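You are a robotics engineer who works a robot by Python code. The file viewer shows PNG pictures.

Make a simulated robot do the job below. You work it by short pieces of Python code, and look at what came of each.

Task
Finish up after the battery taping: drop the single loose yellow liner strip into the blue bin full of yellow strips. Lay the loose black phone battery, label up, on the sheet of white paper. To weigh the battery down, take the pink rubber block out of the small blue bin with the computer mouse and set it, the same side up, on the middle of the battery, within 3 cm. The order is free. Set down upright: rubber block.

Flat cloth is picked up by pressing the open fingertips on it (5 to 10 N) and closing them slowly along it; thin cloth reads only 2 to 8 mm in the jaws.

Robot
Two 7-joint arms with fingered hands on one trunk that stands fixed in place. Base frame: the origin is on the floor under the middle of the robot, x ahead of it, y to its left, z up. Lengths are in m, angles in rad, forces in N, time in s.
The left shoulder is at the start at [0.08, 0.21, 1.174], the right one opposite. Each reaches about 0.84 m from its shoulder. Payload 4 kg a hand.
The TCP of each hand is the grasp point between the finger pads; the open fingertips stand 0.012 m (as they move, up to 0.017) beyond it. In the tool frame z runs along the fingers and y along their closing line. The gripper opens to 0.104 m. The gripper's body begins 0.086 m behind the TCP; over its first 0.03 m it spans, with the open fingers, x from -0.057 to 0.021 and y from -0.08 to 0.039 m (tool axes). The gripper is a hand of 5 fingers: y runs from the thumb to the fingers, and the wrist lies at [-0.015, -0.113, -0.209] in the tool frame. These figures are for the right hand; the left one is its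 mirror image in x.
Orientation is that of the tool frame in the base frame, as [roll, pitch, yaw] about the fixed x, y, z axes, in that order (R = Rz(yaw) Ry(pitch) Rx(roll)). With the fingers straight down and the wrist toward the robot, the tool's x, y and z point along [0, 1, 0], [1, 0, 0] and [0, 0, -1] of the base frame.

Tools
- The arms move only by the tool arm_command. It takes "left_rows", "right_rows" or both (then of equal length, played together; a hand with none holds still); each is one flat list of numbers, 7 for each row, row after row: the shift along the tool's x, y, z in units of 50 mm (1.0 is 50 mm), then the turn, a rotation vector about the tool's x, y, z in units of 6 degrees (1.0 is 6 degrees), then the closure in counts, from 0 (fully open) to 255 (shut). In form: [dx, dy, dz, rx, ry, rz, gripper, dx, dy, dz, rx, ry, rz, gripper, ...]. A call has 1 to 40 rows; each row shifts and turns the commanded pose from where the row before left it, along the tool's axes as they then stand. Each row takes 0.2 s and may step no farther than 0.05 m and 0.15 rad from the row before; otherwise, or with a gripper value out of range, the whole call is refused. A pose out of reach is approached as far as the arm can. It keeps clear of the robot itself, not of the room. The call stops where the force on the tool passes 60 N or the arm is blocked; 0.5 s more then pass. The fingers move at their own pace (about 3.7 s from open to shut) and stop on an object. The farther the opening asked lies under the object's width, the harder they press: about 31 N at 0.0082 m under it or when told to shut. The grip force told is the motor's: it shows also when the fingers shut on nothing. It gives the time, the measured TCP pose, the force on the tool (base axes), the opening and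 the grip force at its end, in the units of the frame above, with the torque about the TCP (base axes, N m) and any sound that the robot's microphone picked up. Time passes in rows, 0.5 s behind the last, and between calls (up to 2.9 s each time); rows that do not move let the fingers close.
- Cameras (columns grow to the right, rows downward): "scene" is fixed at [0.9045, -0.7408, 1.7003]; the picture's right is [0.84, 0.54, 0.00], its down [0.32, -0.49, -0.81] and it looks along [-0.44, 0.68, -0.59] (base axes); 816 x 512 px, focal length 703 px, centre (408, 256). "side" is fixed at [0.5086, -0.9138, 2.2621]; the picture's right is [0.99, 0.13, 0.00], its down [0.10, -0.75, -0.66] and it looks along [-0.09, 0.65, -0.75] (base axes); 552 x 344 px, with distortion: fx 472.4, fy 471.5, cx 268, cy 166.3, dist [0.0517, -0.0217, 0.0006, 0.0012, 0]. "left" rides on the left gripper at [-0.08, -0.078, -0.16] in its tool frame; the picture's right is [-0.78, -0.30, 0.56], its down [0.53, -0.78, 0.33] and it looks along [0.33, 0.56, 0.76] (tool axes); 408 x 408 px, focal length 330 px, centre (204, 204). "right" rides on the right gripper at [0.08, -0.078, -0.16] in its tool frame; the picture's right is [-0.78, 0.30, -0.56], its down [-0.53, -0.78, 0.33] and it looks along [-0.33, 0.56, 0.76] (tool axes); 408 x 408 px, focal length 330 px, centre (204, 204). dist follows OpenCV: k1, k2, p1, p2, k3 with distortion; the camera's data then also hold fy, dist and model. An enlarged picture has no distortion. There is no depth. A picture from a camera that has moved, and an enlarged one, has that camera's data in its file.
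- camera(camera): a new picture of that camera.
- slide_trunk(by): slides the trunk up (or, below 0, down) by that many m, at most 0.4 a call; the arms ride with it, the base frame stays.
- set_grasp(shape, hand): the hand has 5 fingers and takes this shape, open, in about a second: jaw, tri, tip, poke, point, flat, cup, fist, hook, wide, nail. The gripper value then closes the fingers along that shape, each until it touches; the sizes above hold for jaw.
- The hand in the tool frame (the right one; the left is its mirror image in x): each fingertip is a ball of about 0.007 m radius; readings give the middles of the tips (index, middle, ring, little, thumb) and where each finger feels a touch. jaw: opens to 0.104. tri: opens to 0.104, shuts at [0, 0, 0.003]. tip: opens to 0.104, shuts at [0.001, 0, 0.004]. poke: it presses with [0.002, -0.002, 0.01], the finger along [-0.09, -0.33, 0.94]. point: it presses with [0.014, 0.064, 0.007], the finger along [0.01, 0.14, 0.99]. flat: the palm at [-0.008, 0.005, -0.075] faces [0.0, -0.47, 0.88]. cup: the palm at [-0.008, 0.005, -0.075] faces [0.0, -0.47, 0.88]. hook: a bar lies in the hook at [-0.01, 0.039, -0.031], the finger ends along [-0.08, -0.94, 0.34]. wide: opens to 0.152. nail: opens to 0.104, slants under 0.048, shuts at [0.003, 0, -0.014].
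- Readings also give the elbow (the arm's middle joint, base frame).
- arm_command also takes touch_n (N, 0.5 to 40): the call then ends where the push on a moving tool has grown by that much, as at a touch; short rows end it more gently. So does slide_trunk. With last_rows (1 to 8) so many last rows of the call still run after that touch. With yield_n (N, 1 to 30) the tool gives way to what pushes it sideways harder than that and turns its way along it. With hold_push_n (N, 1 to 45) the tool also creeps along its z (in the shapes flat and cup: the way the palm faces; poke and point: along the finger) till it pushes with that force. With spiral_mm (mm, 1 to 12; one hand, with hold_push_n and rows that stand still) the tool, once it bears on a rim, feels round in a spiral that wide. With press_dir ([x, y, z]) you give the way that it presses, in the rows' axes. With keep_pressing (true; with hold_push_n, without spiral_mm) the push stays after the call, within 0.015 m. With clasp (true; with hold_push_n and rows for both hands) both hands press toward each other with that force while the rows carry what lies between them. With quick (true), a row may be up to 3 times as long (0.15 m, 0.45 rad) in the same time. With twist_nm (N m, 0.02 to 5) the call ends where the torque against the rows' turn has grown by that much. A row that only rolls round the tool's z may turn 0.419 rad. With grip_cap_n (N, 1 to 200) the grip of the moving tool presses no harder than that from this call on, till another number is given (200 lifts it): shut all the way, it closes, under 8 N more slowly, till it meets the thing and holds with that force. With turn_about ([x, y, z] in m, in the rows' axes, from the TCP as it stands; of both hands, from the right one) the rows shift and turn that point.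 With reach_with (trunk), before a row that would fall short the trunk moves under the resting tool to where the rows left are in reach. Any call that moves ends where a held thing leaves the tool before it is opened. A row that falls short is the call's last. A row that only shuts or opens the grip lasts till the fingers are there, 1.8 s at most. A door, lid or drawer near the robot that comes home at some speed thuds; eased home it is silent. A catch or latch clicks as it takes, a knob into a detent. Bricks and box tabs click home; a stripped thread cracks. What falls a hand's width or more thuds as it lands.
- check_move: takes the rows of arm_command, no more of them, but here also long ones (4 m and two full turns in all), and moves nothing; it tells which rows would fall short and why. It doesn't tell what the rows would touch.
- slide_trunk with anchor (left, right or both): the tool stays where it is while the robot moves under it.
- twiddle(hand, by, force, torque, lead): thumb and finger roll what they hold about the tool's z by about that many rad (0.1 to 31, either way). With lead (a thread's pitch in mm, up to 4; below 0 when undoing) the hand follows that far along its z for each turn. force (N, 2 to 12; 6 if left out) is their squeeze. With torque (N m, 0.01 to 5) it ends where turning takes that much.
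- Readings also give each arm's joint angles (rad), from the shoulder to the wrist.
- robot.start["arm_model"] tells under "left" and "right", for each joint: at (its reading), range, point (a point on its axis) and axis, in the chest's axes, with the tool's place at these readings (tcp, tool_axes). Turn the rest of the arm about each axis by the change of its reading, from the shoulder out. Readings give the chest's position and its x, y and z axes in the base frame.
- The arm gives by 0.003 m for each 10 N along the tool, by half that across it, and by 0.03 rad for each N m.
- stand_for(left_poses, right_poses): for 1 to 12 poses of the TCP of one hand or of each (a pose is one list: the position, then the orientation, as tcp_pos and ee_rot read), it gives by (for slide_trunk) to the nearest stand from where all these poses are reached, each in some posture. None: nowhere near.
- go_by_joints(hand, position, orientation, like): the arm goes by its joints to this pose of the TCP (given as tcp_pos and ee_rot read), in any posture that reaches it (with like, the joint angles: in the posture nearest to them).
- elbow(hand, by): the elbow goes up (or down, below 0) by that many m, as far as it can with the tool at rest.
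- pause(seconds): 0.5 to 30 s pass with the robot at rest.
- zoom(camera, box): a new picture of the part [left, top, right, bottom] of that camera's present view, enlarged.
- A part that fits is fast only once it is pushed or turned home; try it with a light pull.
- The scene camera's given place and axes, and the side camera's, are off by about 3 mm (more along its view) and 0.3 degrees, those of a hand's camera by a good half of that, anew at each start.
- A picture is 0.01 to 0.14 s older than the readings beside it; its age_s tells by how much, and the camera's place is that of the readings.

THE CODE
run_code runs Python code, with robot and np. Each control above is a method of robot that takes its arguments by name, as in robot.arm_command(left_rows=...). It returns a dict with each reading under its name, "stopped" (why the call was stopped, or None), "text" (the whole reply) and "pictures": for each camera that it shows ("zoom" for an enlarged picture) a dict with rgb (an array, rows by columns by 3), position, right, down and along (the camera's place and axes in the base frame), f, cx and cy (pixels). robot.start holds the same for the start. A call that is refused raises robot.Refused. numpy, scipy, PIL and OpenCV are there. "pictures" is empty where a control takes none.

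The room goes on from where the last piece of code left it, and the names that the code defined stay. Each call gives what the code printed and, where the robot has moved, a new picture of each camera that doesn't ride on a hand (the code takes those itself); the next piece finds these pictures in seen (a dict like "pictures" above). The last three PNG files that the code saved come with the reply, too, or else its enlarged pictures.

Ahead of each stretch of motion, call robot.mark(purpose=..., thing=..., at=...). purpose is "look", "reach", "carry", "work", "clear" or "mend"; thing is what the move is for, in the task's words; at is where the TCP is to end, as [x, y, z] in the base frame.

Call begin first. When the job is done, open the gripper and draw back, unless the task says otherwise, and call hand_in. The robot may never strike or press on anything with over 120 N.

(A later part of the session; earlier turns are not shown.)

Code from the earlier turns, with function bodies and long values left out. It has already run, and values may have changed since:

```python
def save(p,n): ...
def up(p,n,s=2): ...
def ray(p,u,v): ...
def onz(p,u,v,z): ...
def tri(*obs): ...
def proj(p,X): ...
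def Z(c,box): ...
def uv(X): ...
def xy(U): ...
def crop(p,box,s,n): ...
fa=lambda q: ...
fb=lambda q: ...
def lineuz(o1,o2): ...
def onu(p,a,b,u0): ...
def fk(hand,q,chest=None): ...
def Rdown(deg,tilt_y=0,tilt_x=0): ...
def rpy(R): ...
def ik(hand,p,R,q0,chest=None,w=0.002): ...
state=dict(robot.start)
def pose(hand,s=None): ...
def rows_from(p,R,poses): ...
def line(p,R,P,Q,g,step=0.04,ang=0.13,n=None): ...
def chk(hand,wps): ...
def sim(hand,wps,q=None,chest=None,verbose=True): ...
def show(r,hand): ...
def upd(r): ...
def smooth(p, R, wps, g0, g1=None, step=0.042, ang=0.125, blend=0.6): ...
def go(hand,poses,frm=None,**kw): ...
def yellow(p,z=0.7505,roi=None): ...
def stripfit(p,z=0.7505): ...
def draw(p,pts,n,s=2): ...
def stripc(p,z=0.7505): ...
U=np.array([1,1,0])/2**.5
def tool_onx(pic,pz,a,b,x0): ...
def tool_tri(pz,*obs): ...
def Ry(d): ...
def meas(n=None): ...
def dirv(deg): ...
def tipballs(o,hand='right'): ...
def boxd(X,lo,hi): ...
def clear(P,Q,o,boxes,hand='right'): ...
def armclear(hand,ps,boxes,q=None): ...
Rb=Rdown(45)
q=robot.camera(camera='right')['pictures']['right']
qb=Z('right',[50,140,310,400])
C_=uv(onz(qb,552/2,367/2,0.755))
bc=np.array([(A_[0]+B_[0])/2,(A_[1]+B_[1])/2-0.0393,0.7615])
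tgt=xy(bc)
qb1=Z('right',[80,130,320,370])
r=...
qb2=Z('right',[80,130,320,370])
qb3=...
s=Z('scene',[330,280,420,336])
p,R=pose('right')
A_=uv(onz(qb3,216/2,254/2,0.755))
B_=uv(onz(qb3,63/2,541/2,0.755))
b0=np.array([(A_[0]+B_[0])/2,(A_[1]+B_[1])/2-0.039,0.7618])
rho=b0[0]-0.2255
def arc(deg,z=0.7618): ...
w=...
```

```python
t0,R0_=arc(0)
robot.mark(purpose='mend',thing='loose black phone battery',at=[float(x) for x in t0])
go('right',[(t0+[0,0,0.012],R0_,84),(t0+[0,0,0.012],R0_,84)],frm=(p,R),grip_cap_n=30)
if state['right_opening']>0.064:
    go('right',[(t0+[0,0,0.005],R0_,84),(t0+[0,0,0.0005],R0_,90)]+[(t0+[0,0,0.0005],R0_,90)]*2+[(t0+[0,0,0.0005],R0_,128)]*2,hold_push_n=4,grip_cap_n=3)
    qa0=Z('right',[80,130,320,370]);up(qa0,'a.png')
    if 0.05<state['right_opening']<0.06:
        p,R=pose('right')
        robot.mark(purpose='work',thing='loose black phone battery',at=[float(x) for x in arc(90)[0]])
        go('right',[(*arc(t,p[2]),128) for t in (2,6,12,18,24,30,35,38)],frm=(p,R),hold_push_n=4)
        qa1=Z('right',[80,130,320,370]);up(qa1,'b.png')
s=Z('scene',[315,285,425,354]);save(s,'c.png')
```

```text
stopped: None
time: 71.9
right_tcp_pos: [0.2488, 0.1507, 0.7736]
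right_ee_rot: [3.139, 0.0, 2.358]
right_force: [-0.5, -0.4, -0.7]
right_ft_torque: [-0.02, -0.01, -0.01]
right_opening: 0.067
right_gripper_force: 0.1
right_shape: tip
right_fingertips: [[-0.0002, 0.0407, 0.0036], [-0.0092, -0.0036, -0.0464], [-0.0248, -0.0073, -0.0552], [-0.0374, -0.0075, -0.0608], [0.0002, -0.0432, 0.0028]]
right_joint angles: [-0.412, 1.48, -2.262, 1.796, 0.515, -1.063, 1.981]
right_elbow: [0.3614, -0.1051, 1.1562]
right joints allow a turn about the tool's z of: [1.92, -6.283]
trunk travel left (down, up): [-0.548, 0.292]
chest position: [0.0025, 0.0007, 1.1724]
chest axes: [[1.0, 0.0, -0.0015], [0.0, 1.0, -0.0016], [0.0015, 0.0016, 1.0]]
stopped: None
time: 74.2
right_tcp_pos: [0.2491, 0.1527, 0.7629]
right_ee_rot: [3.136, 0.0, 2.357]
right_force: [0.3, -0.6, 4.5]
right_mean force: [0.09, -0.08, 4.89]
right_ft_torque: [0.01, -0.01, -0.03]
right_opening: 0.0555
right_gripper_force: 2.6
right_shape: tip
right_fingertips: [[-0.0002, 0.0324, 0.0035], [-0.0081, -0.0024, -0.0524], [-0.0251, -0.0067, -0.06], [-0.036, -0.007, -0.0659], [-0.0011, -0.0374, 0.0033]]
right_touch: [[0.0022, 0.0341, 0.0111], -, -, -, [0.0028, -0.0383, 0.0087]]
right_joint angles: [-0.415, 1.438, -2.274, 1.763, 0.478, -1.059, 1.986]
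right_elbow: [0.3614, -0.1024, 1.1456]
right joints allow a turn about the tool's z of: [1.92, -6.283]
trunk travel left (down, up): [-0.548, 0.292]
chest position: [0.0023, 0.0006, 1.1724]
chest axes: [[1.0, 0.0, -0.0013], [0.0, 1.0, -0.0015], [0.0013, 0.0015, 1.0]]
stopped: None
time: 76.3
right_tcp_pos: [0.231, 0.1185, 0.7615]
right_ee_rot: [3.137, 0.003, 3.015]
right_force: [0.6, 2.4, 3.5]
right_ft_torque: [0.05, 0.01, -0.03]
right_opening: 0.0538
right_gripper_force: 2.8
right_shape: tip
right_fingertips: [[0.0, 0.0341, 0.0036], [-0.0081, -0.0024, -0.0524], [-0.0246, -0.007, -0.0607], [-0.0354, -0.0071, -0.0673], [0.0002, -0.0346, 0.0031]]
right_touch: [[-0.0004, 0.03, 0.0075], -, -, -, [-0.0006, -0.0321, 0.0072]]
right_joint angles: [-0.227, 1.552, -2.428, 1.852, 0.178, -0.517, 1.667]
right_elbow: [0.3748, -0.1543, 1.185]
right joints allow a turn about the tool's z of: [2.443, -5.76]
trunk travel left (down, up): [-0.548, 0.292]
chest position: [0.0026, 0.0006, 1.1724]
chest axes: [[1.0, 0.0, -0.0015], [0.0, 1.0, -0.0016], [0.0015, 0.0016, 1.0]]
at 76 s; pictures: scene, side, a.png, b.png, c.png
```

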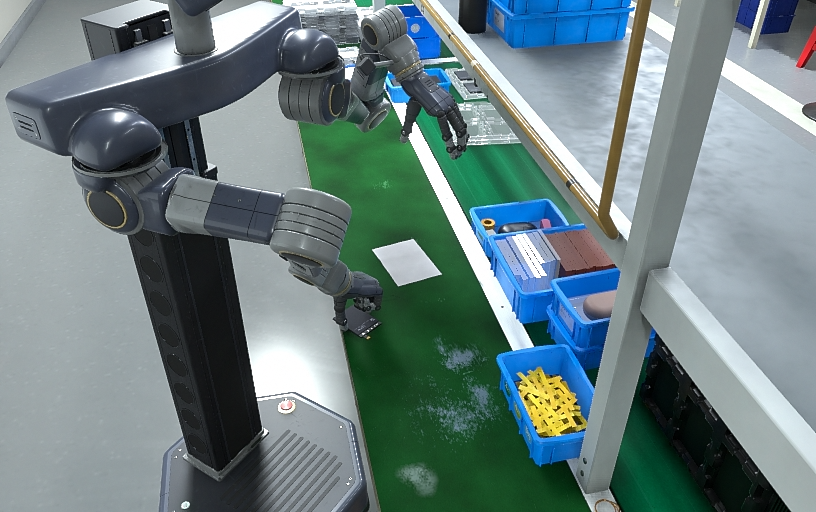

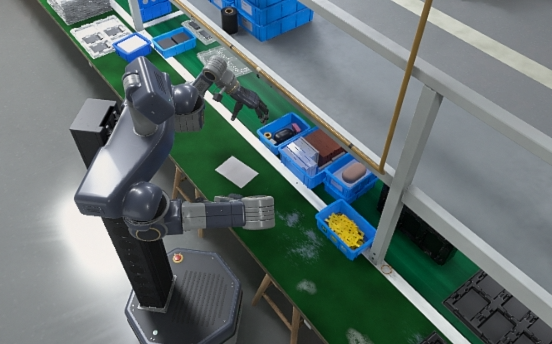

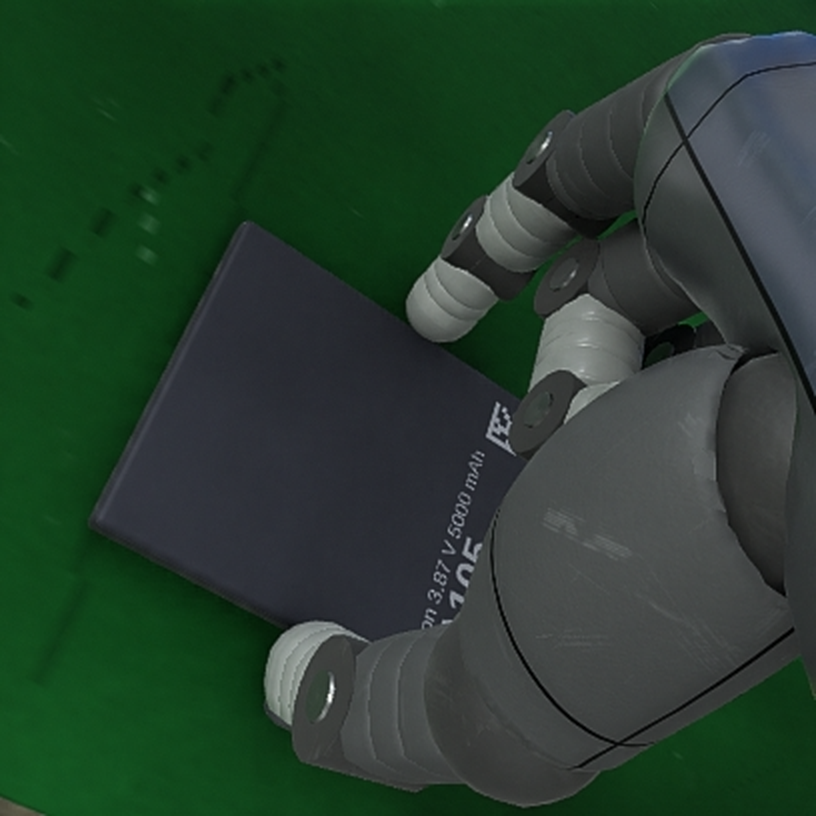

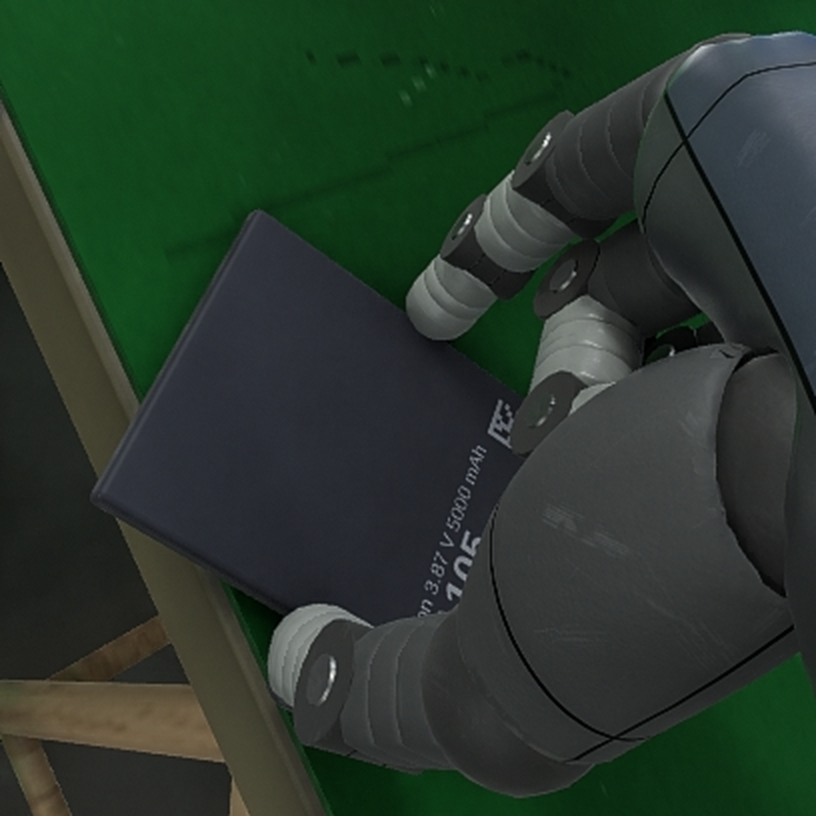

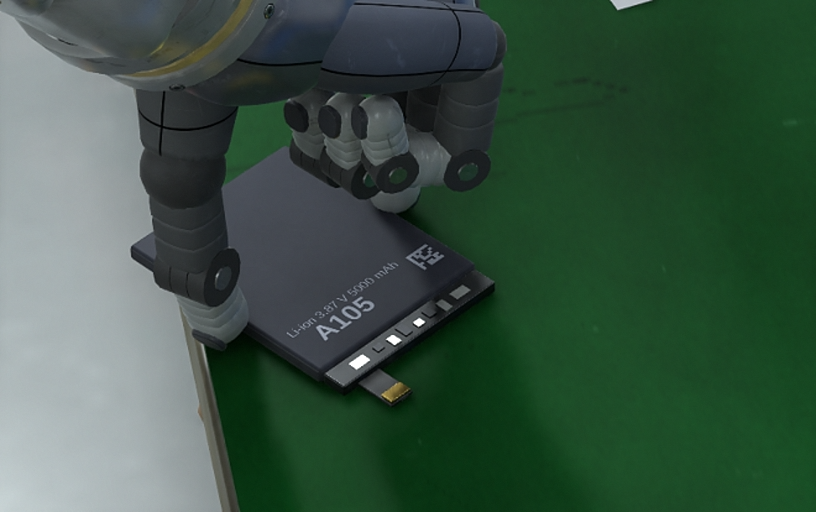

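```python
p,R=pose('right')
go('right',[(*arc(t,p[2]),128) for t in (41,46,52,58,64,69,72)],frm=(p,R),hold_push_n=3.5)
qa2=Z('right',[80,130,320,370]);up(qa2,'b.png')
s=Z('scene',[315,295,425,364]);save(s,'c.png')
```

```text
stopped: None
time: 78.1
right_tcp_pos: [0.237, 0.0837, 0.7621]
right_ee_rot: [3.139, -0.002, -2.671]
right_force: [-0.1, 2.2, 3.2]
right_ft_torque: [0.06, 0.04, -0.07]
right_opening: 0.0539
right_gripper_force: 3.0
right_shape: tip
right_fingertips: [[0.0, 0.0341, 0.0036], [-0.0081, -0.0024, -0.0524], [-0.0246, -0.007, -0.0607], [-0.0354, -0.0071, -0.0673], [-0.0014, -0.0359, 0.0028]]
right_touch: [[-0.0005, 0.0301, 0.0074], -, -, -, [-0.0008, -0.0295, 0.0069]]
right_joint angles: [-0.15, 1.644, -2.505, 1.728, -0.035, 0.093, 1.393]
right_elbow: [0.3776, -0.1763, 1.2125]
right joints allow a turn about the tool's z of: [2.967, -5.061]
trunk travel left (down, up): [-0.548, 0.292]
chest position: [0.0025, 0.0005, 1.1724]
chest axes: [[1.0, 0.0, -0.0014], [0.0, 1.0, -0.0015], [0.0014, 0.0015, 1.0]]
at 78 s; pictures: scene, side, b.png, c.png
```

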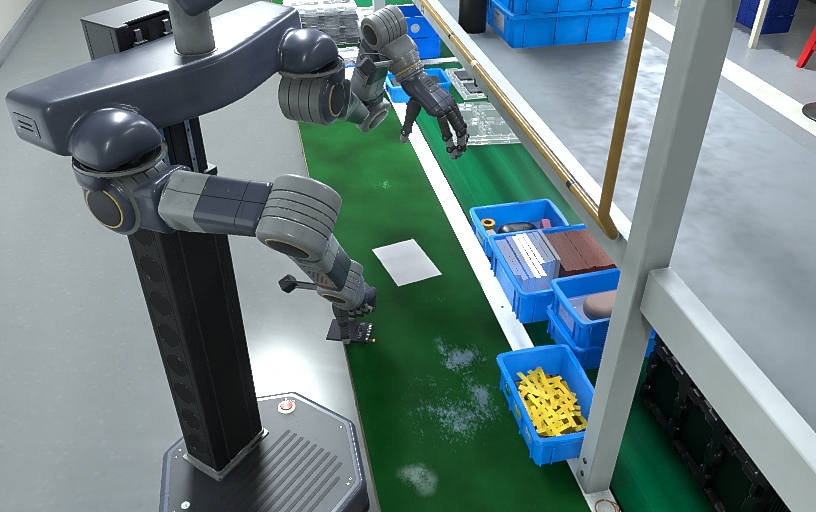

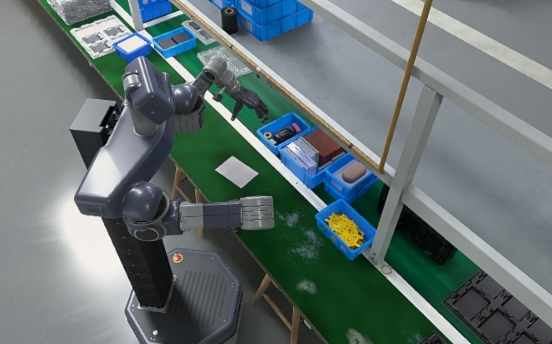

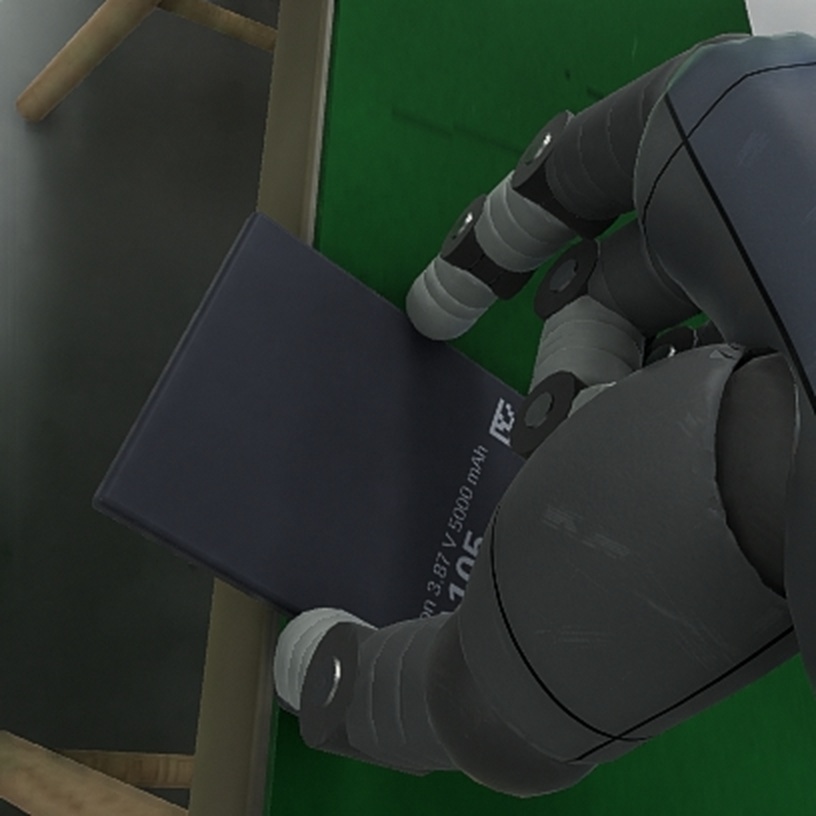

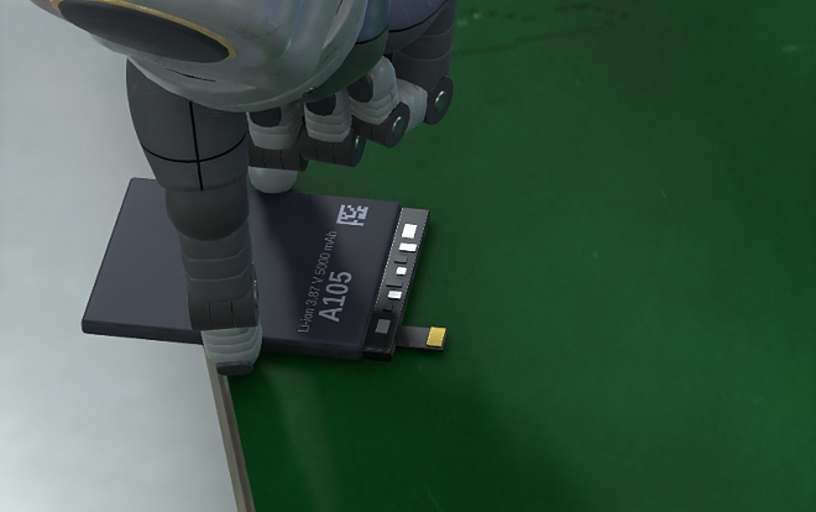

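```python
Bc=np.array([uv(onz(s,*q_,0.7547)) for q_ in [(132,179),(401,204),(360,350),(82,322)]]);print(Bc,Bc.mean(0),uv(onz(s,252,500,0.75)))
p,R=pose('right')
go('right',[(*arc(t,p[2]),128) for t in (75,80,86,90,92)],frm=(p,R),hold_push_n=3.5)
qa3=Z('right',[80,130,320,370]);up(qa3,'b.png')
s=Z('scene',[315,300,425,369]);save(s,'c.png')
```

```text
[[ 0.1977 -0.0677  0.7547]
 [ 0.2682 -0.0937  0.7547]
 [ 0.2478 -0.1489  0.7547]
 [ 0.1773 -0.1224  0.7547]] [ 0.2227 -0.1082  0.7547] [ 0.2121 -0.1936  0.75  ]
stopped: None
time: 79.5
right_tcp_pos: [0.2497, 0.0717, 0.7618]
right_ee_rot: [-3.14, -0.006, -2.316]
right_force: [-0.8, 1.5, 4.1]
right_ft_torque: [0.06, 0.02, -0.04]
right_opening: 0.0539
right_gripper_force: 2.8
right_shape: tip
right_fingertips: [[-0.0009, 0.0331, 0.0039], [-0.0081, -0.0024, -0.0524], [-0.0246, -0.007, -0.0607], [-0.0354, -0.0071, -0.0673], [-0.0006, -0.0345, 0.0031]]
right_touch: [[-0.0004, 0.0301, 0.0067], -, -, -, [-0.0014, -0.0294, 0.0071]]
right_joint angles: [-0.176, 1.656, -2.512, 1.578, -0.148, 0.449, 1.243]
right_elbow: [0.3731, -0.1708, 1.2135]
right joints allow a turn about the tool's z of: [3.316, -4.712]
trunk travel left (down, up): [-0.548, 0.292]
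chest position: [0.0025, 0.0006, 1.1724]
chest axes: [[1.0, 0.0, -0.0014], [0.0, 1.0, -0.0015], [0.0014, 0.0015, 1.0]]
at 79 s; pictures: scene, side, b.png, c.png
```

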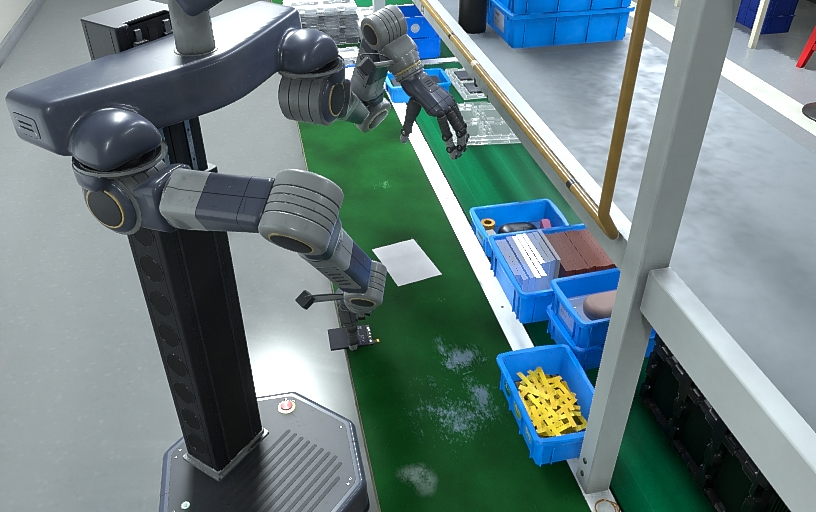

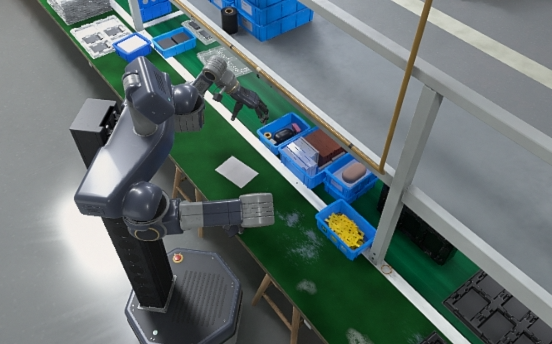

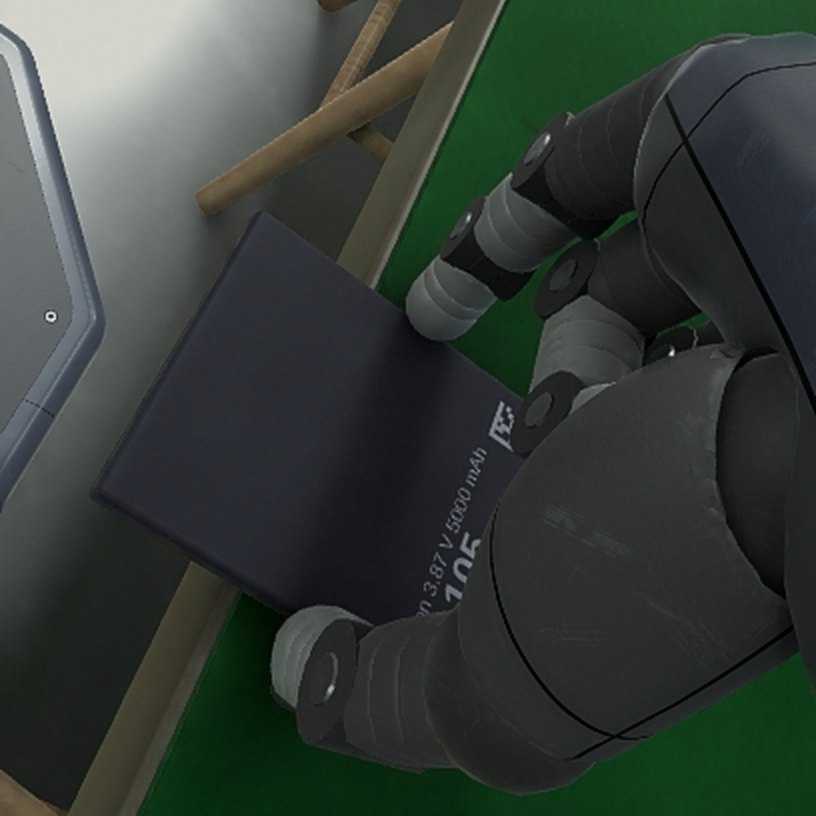

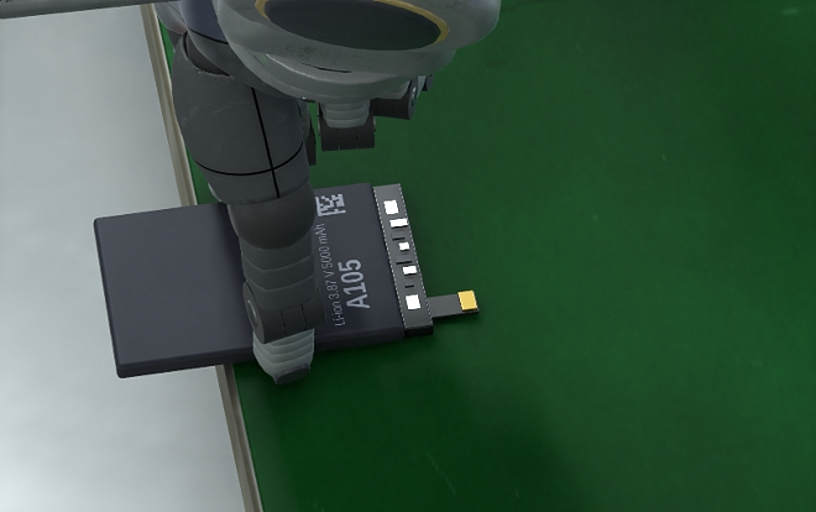

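```python
Bc=np.array([uv(onz(s,*q_,0.7547)) for q_ in [(94,219),(371,183),(405,328),(117,367)]]);eu=uv(onz(s,261,500,0.75))[0];print(Bc,Bc.mean(0),eu)
p,R=pose('right')
A_=uv(onz(qa3,262/2,210/2,0.7547));B_=uv(onz(qa3,95/2,492/2,0.7547));eh=[uv(onz(qa3,x/2,y/2,0.75))[0] for x,y in [(380,288),(243,597)]];print(A_,B_,eh,uv(p))
if Bc.mean(0)[0]-eu>0.005:
    Rg=Rdown(135,0,-0.5)
    g=xy([np.mean(eh)-0.0118,(A_[1]+B_[1])/2+0.001,0.7562]);print(uv(g))
    robot.mark(purpose='reach',thing='loose black phone battery',at=[float(x) for x in g])
    go('right',[(p+[0,0,0.002],R,86),(p+[0,0,0.003],R,86),((p+g)/2*[1,1,0]+[0,0,0.7645],Rg,86),(g+[0,0,0.007],Rg,86),(g+[0,0,0.003],Rg,86),(g,Rg,86)],frm=(p,R),grip_cap_n=18)
    qa4=Z('right',[100,150,320,370]);up(qa4,'a.png')
    s4=Z('scene',[315,300,425,369]);save(s4,'b.png')
```

```text
[[ 0.1836 -0.097   0.7547]
 [ 0.2591 -0.0985  0.7547]
 [ 0.2584 -0.1572  0.7547]
 [ 0.1824 -0.1558  0.7547]] [ 0.2209 -0.1271  0.7547] 0.2124164260691693
[ 0.1874 -0.0948  0.7547] [ 0.186  -0.1541  0.7547] [np.float64(0.21627955918077219), np.float64(0.21657937544810316)] [ 0.2273 -0.1259  0.7618]
[ 0.2046 -0.1234  0.7562]
stopped: None
time: 81.2
right_tcp_pos: [0.233, 0.0548, 0.7544]
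right_ee_rot: [3.137, 0.002, -2.357]
right_force: [0.8, -0.5, -0.5]
right_ft_torque: [0.0, 0.01, -0.01]
right_opening: 0.0692
right_gripper_force: 0.0
right_shape: tip
right_fingertips: [[0.0003, 0.0413, 0.0033], [-0.0092, -0.0036, -0.0477], [-0.025, -0.0064, -0.0561], [-0.0368, -0.0079, -0.0613], [0.0003, -0.0422, 0.0022]]
right_joint angles: [-0.133, 1.637, -2.527, 1.667, -0.154, 0.34, 1.229]
right_elbow: [0.3765, -0.1813, 1.2044]
right joints allow a turn about the tool's z of: [2.618, -4.538]
trunk travel left (down, up): [-0.548, 0.292]
chest position: [0.0027, 0.0004, 1.1724]
chest axes: [[1.0, 0.0, -0.0016], [0.0, 1.0, -0.0013], [0.0016, 0.0013, 1.0]]
at 81 s; pictures: scene, side, a.png, b.png
```

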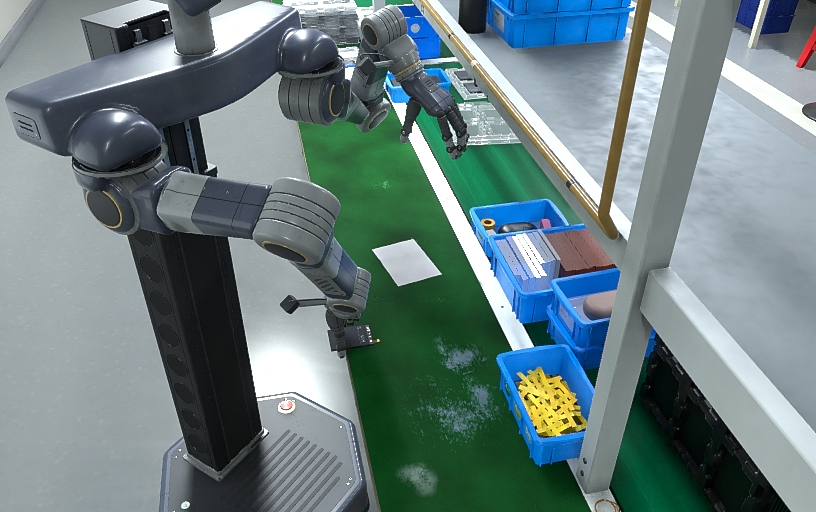

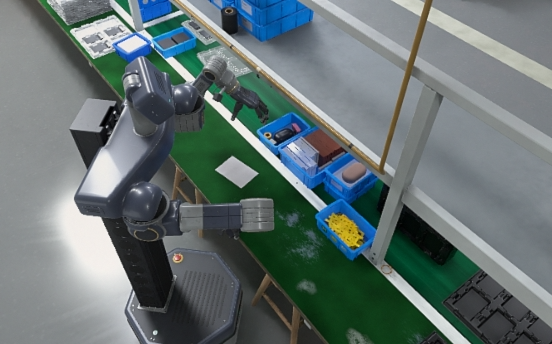

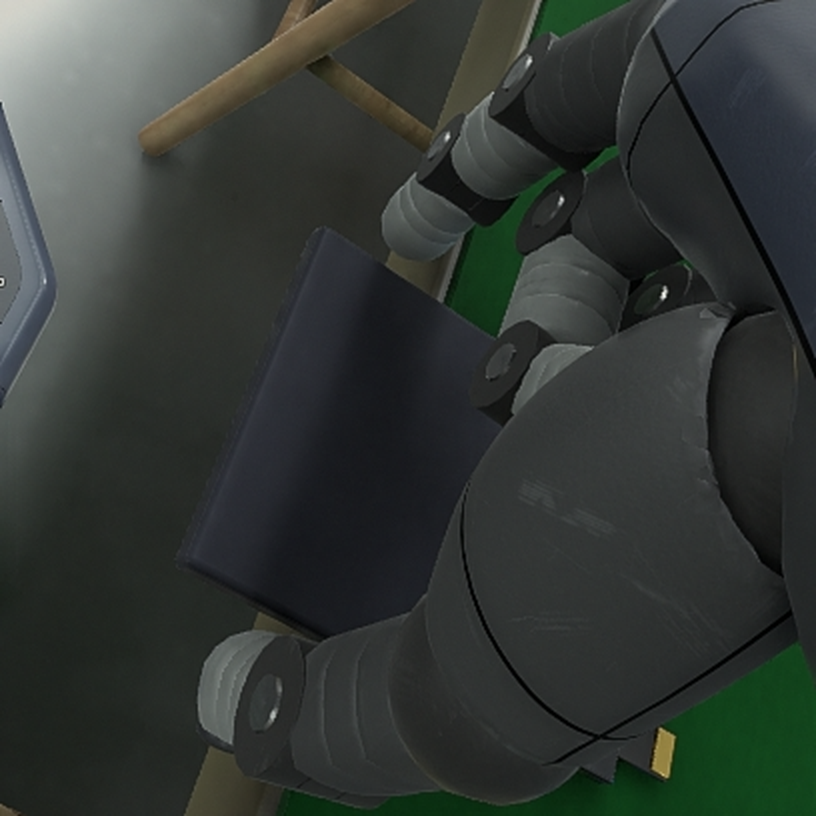

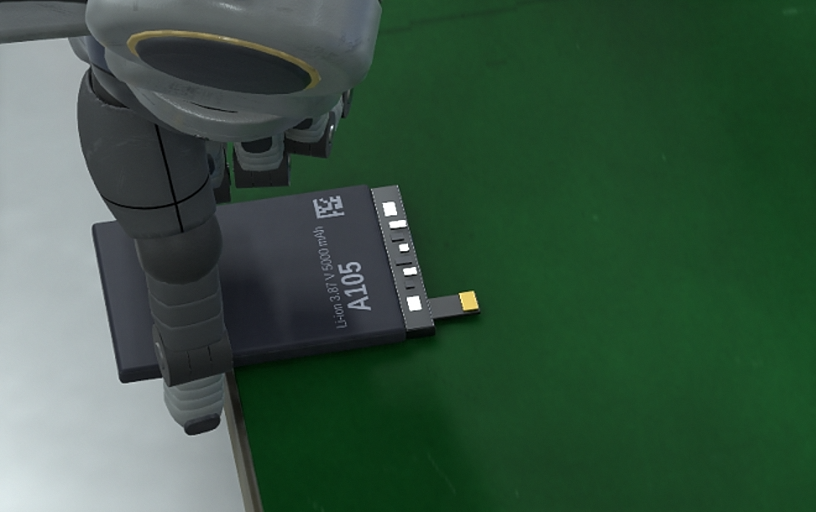

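```python
p,R=pose('right')
go('right',[(p+[0,0,0.0005],R,255)]*3,frm=(p,R),grip_cap_n=18)
qa5=Z('right',[100,150,320,370]);up(qa5,'a.png')
if 0.05<state['right_opening']<0.061 and state['right_gripper_force']>6:
    p,R=pose('right')
    robot.mark(purpose='carry',thing='loose black phone battery',at=[0.188,0.358,0.762])
    go('right',[(p+U*du+[0,0,dz],R,255) for du,dz in ((0,0.004),(0,0.011),(0.004,0.018),(0.014,0.022))],frm=(p,R))
    qa6=Z('right',[100,150,320,370]);up(qa6,'b.png')
s5=Z('scene',[315,295,425,364]);save(s5,'c.png')
```

```text
stopped: None
time: 82.9
right_tcp_pos: [0.234, 0.0538, 0.755]
right_ee_rot: [3.137, 0.0, -2.355]
right_force: [0.5, 0.1, -0.9]
right_mean force: [-0.21, 0.04, 0.0]
right_ft_torque: [-0.06, -0.04, -0.01]
right_opening: 0.052
right_gripper_force: 18.3
right_shape: tip
right_fingertips: [[-0.0014, 0.0331, 0.0042], [-0.009, -0.0031, -0.0551], [-0.0248, -0.0069, -0.0629], [-0.0356, -0.0073, -0.0684], [-0.0007, -0.0358, 0.0029]]
right_touch: [[-0.0009, 0.0293, 0.0038], -, -, -, [0.0, -0.0316, 0.0027]]
right_joint angles: [-0.131, 1.639, -2.525, 1.665, -0.154, 0.344, 1.227]
right_elbow: [0.3768, -0.1831, 1.2076]
right joints allow a turn about the tool's z of: [2.618, -4.538]
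trunk travel left (down, up): [-0.548, 0.292]
chest position: [0.0028, 0.0004, 1.1724]
chest axes: [[1.0, 0.0, -0.0017], [0.0, 1.0, -0.0013], [0.0017, 0.0013, 1.0]]
stopped: None
time: 84.3
right_tcp_pos: [0.2431, 0.0647, 0.7768]
right_ee_rot: [3.135, 0.0, -2.357]
right_force: [0.5, -0.1, -0.9]
right_ft_torque: [0.0, 0.02, 0.02]
right_opening: 0.0517
right_gripper_force: 18.0
right_shape: tip
right_fingertips: [[-0.0014, 0.0331, 0.0042], [-0.0086, -0.0033, -0.0583], [-0.0251, -0.0029, -0.0659], [-0.0366, -0.0051, -0.0704], [-0.0007, -0.0358, 0.0029]]
right_touch: [[-0.0004, 0.0291, 0.0044], -, -, -, [0.0002, -0.031, 0.0035]]
right_joint angles: [-0.143, 1.707, -2.505, 1.669, -0.133, 0.391, 1.26]
right_elbow: [0.3752, -0.1804, 1.2283]
right joints allow a turn about the tool's z of: [3.142, -4.712]
trunk travel left (down, up): [-0.548, 0.292]
chest position: [0.0028, 0.0003, 1.1724]
chest axes: [[1.0, 0.0, -0.0017], [0.0, 1.0, -0.0012], [0.0017, 0.0012, 1.0]]
at 84 s; pictures: scene, side, a.png, b.png, c.png
```

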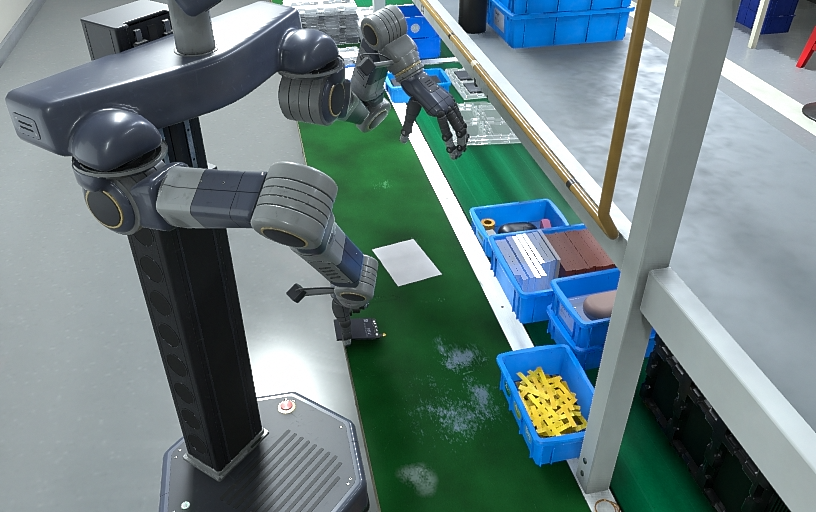

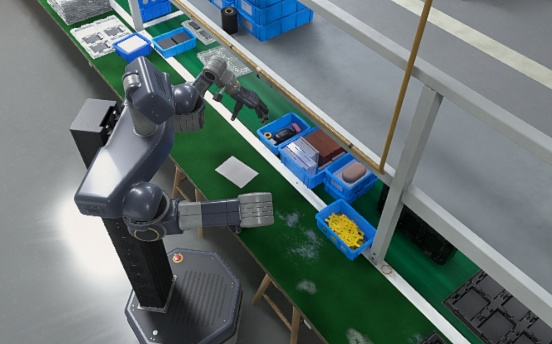

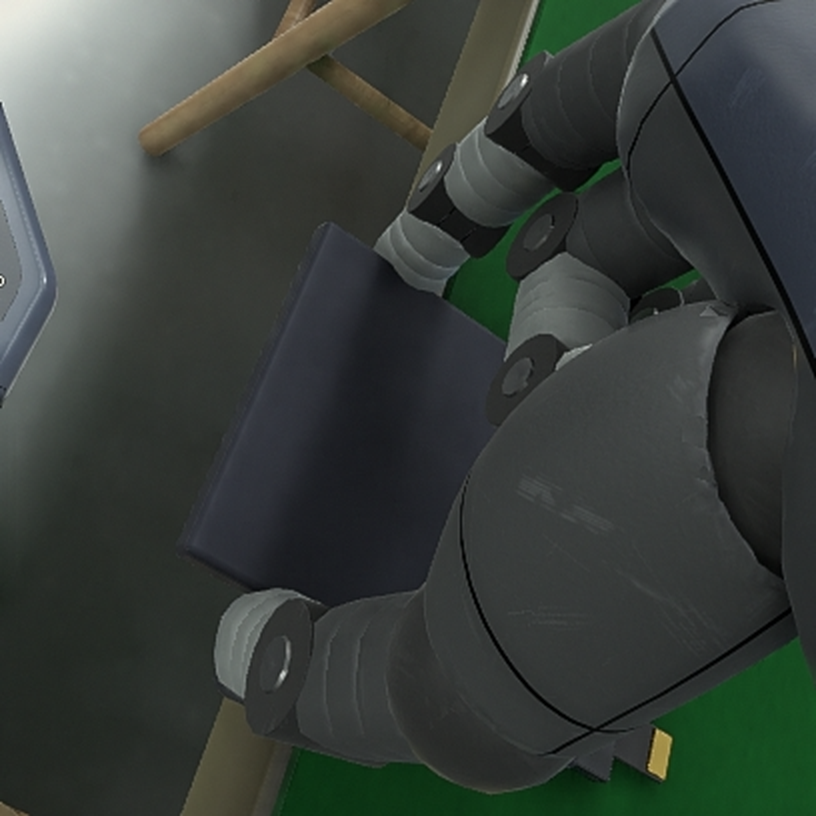

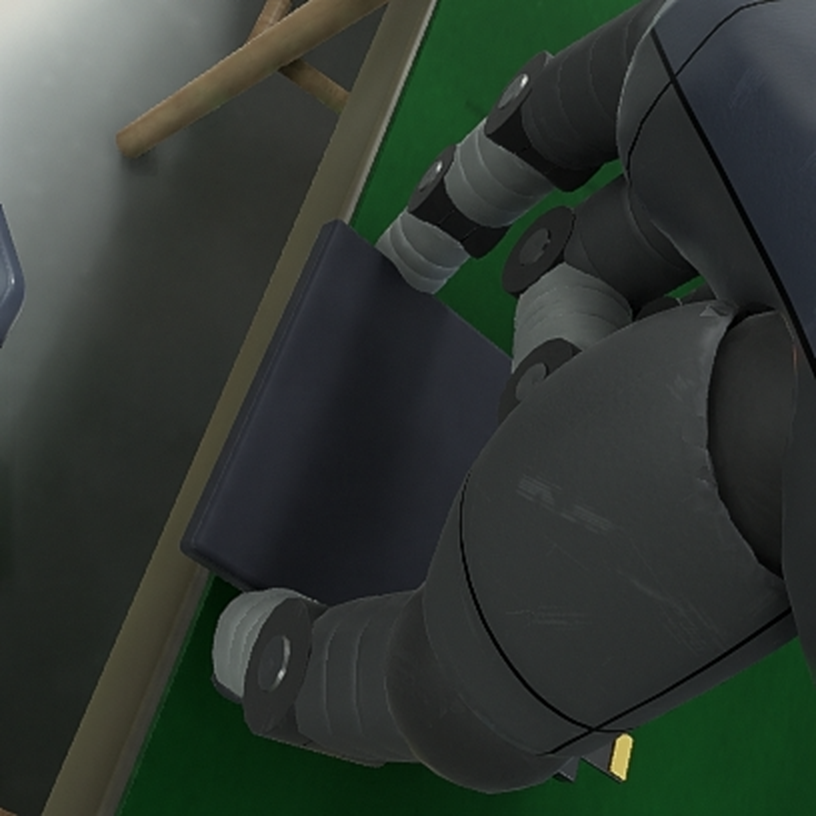

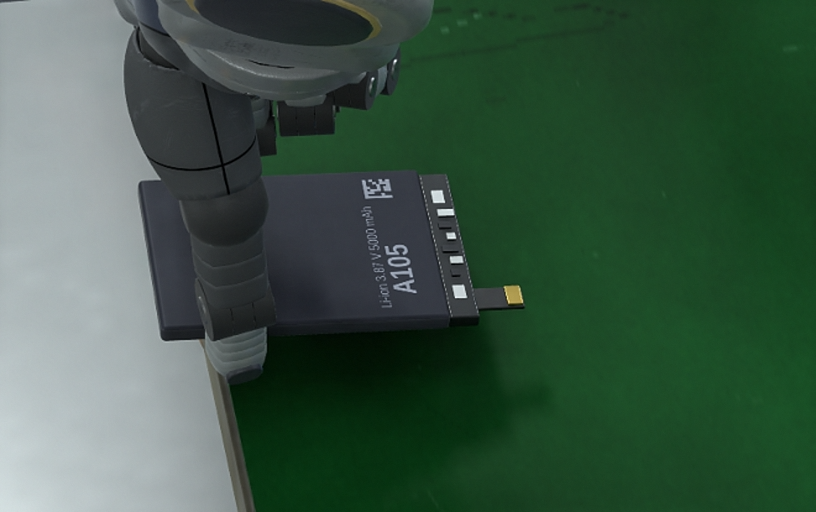

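```python
p,R=pose('right')
Rq=Rdown(57,0,-0.5);PC=np.array([0.2055,0.3485,0.751])
put=PC+Rq[:,0]*0.0225;put[2]=0.783
ps=smooth(p,R,[(xy([0.255,-0.1,0.802]),Rdown(124)),(put+[0.004,-0.025,0.019],Rdown(60)),(put,Rq)],255,step=0.034)
ck=robot.check_move(right_rows=rows_from(p,R,ps+[(put-[0,0,0.022],Rq,255)]));print(ck['text'])
if ck['text'].startswith('every'):
    robot.mark(purpose='carry',thing='loose black phone battery',at=[float(put[0]),float(put[1]),0.763])
    go('right',ps,frm=(p,R))
    qc=robot.camera(camera='right')['pictures']['right'];up(qc,'a.png')
    s=Z('scene',[340,210,476,295]);save(s,'b.png')
    dd=Z('side',[191,138,283,195]);up(dd,'c.png')
```

```text
every row is in reach
right fingertips at the last pose, as now bent (base frame): [[0.205, 0.388, 0.758], [0.192, 0.353, 0.821], [0.205, 0.343, 0.828], [0.214, 0.336, 0.833], [0.167, 0.33, 0.759]]
stopped: None
time: 87.7
right_tcp_pos: [0.1855, 0.3633, 0.785]
right_ee_rot: [3.134, 0.001, 2.562]
right_force: [-0.3, 0.7, -1.5]
right_ft_torque: [0.04, 0.04, 0.01]
right_opening: 0.0517
right_gripper_force: 18.2
right_shape: tip
right_fingertips: [[-0.0014, 0.0331, 0.0042], [-0.0086, -0.0033, -0.0583], [-0.0251, -0.0029, -0.0659], [-0.0366, -0.0051, -0.0704], [-0.0014, -0.0364, 0.0026]]
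right_touch: [[-0.0006, 0.0289, 0.004], -, -, -, [-0.0014, -0.0307, 0.0029]]
right_joint angles: [-0.99, 1.45, -2.129, 1.031, 0.976, -0.817, 1.504]
right_elbow: [0.2586, 0.0319, 1.1497]
right joints allow a turn about the tool's z of: [1.047, -0.524]
trunk travel left (down, up): [-0.548, 0.292]
chest position: [0.0019, 0.0032, 1.1769]
chest axes: [[1.0, 0.0, -0.0011], [0.0, 1.0, -0.0023], [0.0011, 0.0023, 1.0]]
at 88 s; pictures: scene, side, a.png, b.png, c.png
```

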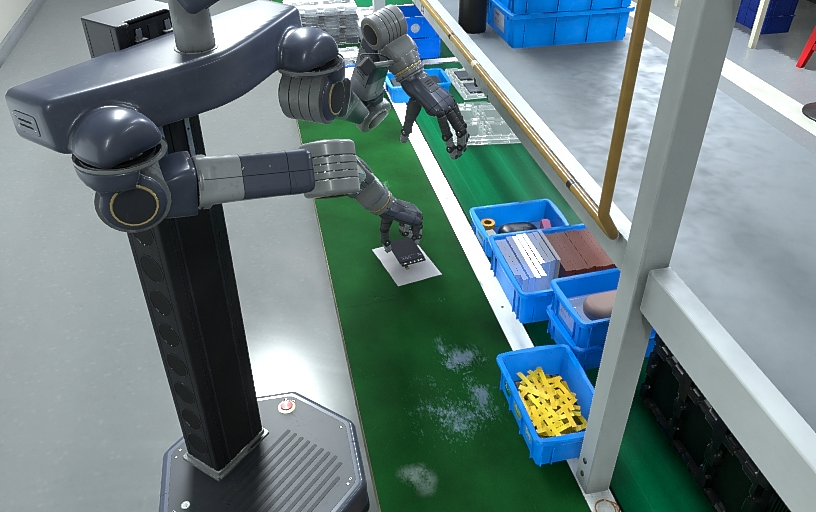

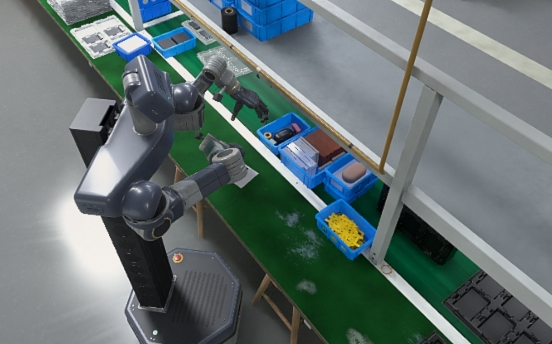

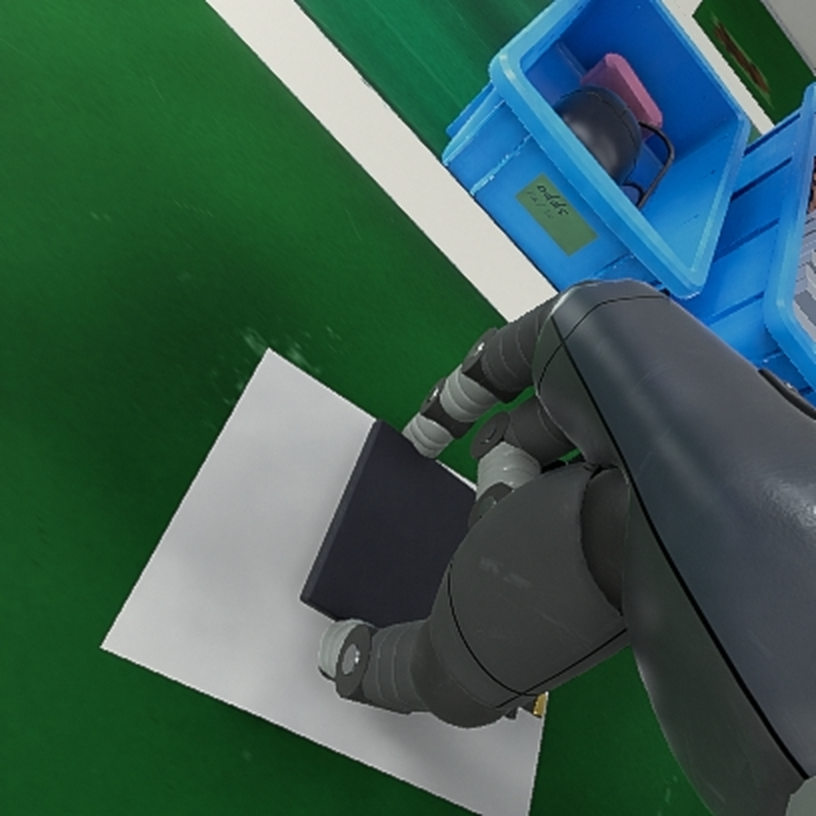

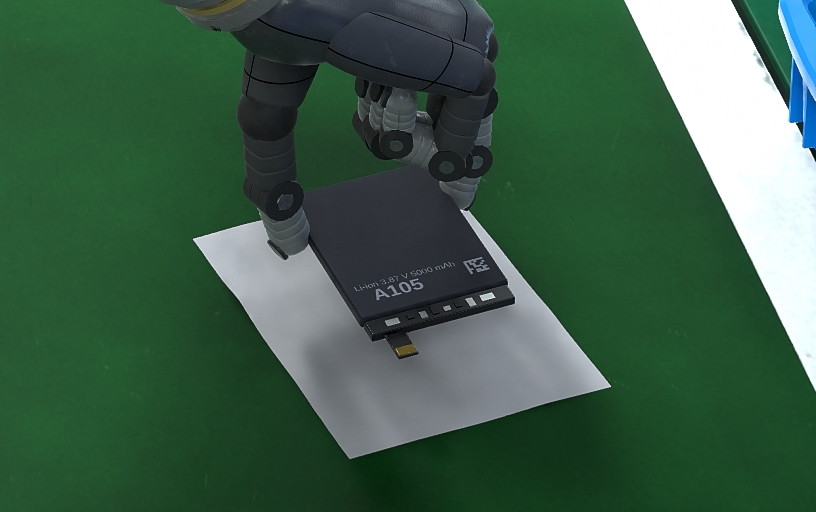

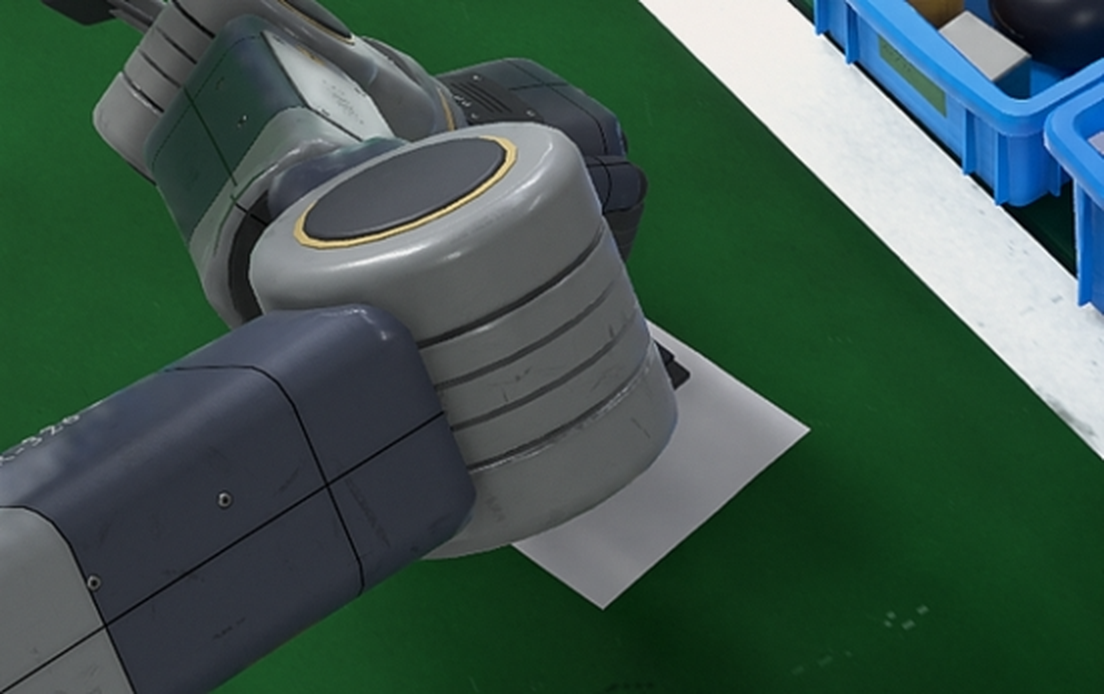

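```python
bk1=Z('right',[235,0,385,150]);bk2=Z('right',[275,15,345,85]);up(bk1,'a.png');up(bk2,'b.png')
p,R=pose('right')
Rq2=Rdown(57,-6,-0.5)
dn=np.r_[put[:2],0.7645]
robot.mark(purpose='carry',thing='loose black phone battery',at=[float(x) for x in dn])
ps=line(p,R,dn+[0,0,0.004],Rq2,255,n=3)+[(dn+[0,0,0.001],Rq2,255),(dn,Rq2,255)]
go('right',ps,frm=(p,R))
s=Z('scene',[340,210,476,295]);save(s,'c.png')
```

```text
stopped: None
time: 89.0
right_tcp_pos: [0.1857, 0.3596, 0.7626]
right_ee_rot: [3.133, 0.103, 2.567]
right_force: [0.5, 0.0, -1.4]
right_ft_torque: [-0.02, 0.04, -0.02]
right_opening: 0.0516
right_gripper_force: 18.5
right_shape: tip
right_fingertips: [[-0.0002, 0.0328, 0.0043], [-0.0086, -0.0033, -0.0583], [-0.0251, -0.0029, -0.0659], [-0.0366, -0.0051, -0.0704], [-0.0003, -0.0356, 0.0026]]
right_touch: [[-0.0002, 0.0289, 0.0043], -, -, -, [-0.0004, -0.031, 0.003]]
right_joint angles: [-1.065, 1.405, -2.149, 0.941, 0.976, -0.873, 1.459]
right_elbow: [0.2407, 0.0428, 1.1374]
right joints allow a turn about the tool's z of: [0.873, -0.524]
trunk travel left (down, up): [-0.548, 0.292]
chest position: [0.002, 0.0033, 1.1767]
chest axes: [[1.0, 0.0, -0.0012], [0.0, 1.0, -0.0024], [0.0012, 0.0024, 1.0]]
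at 89 s; pictures: scene, side, a.png, b.png, c.png
```

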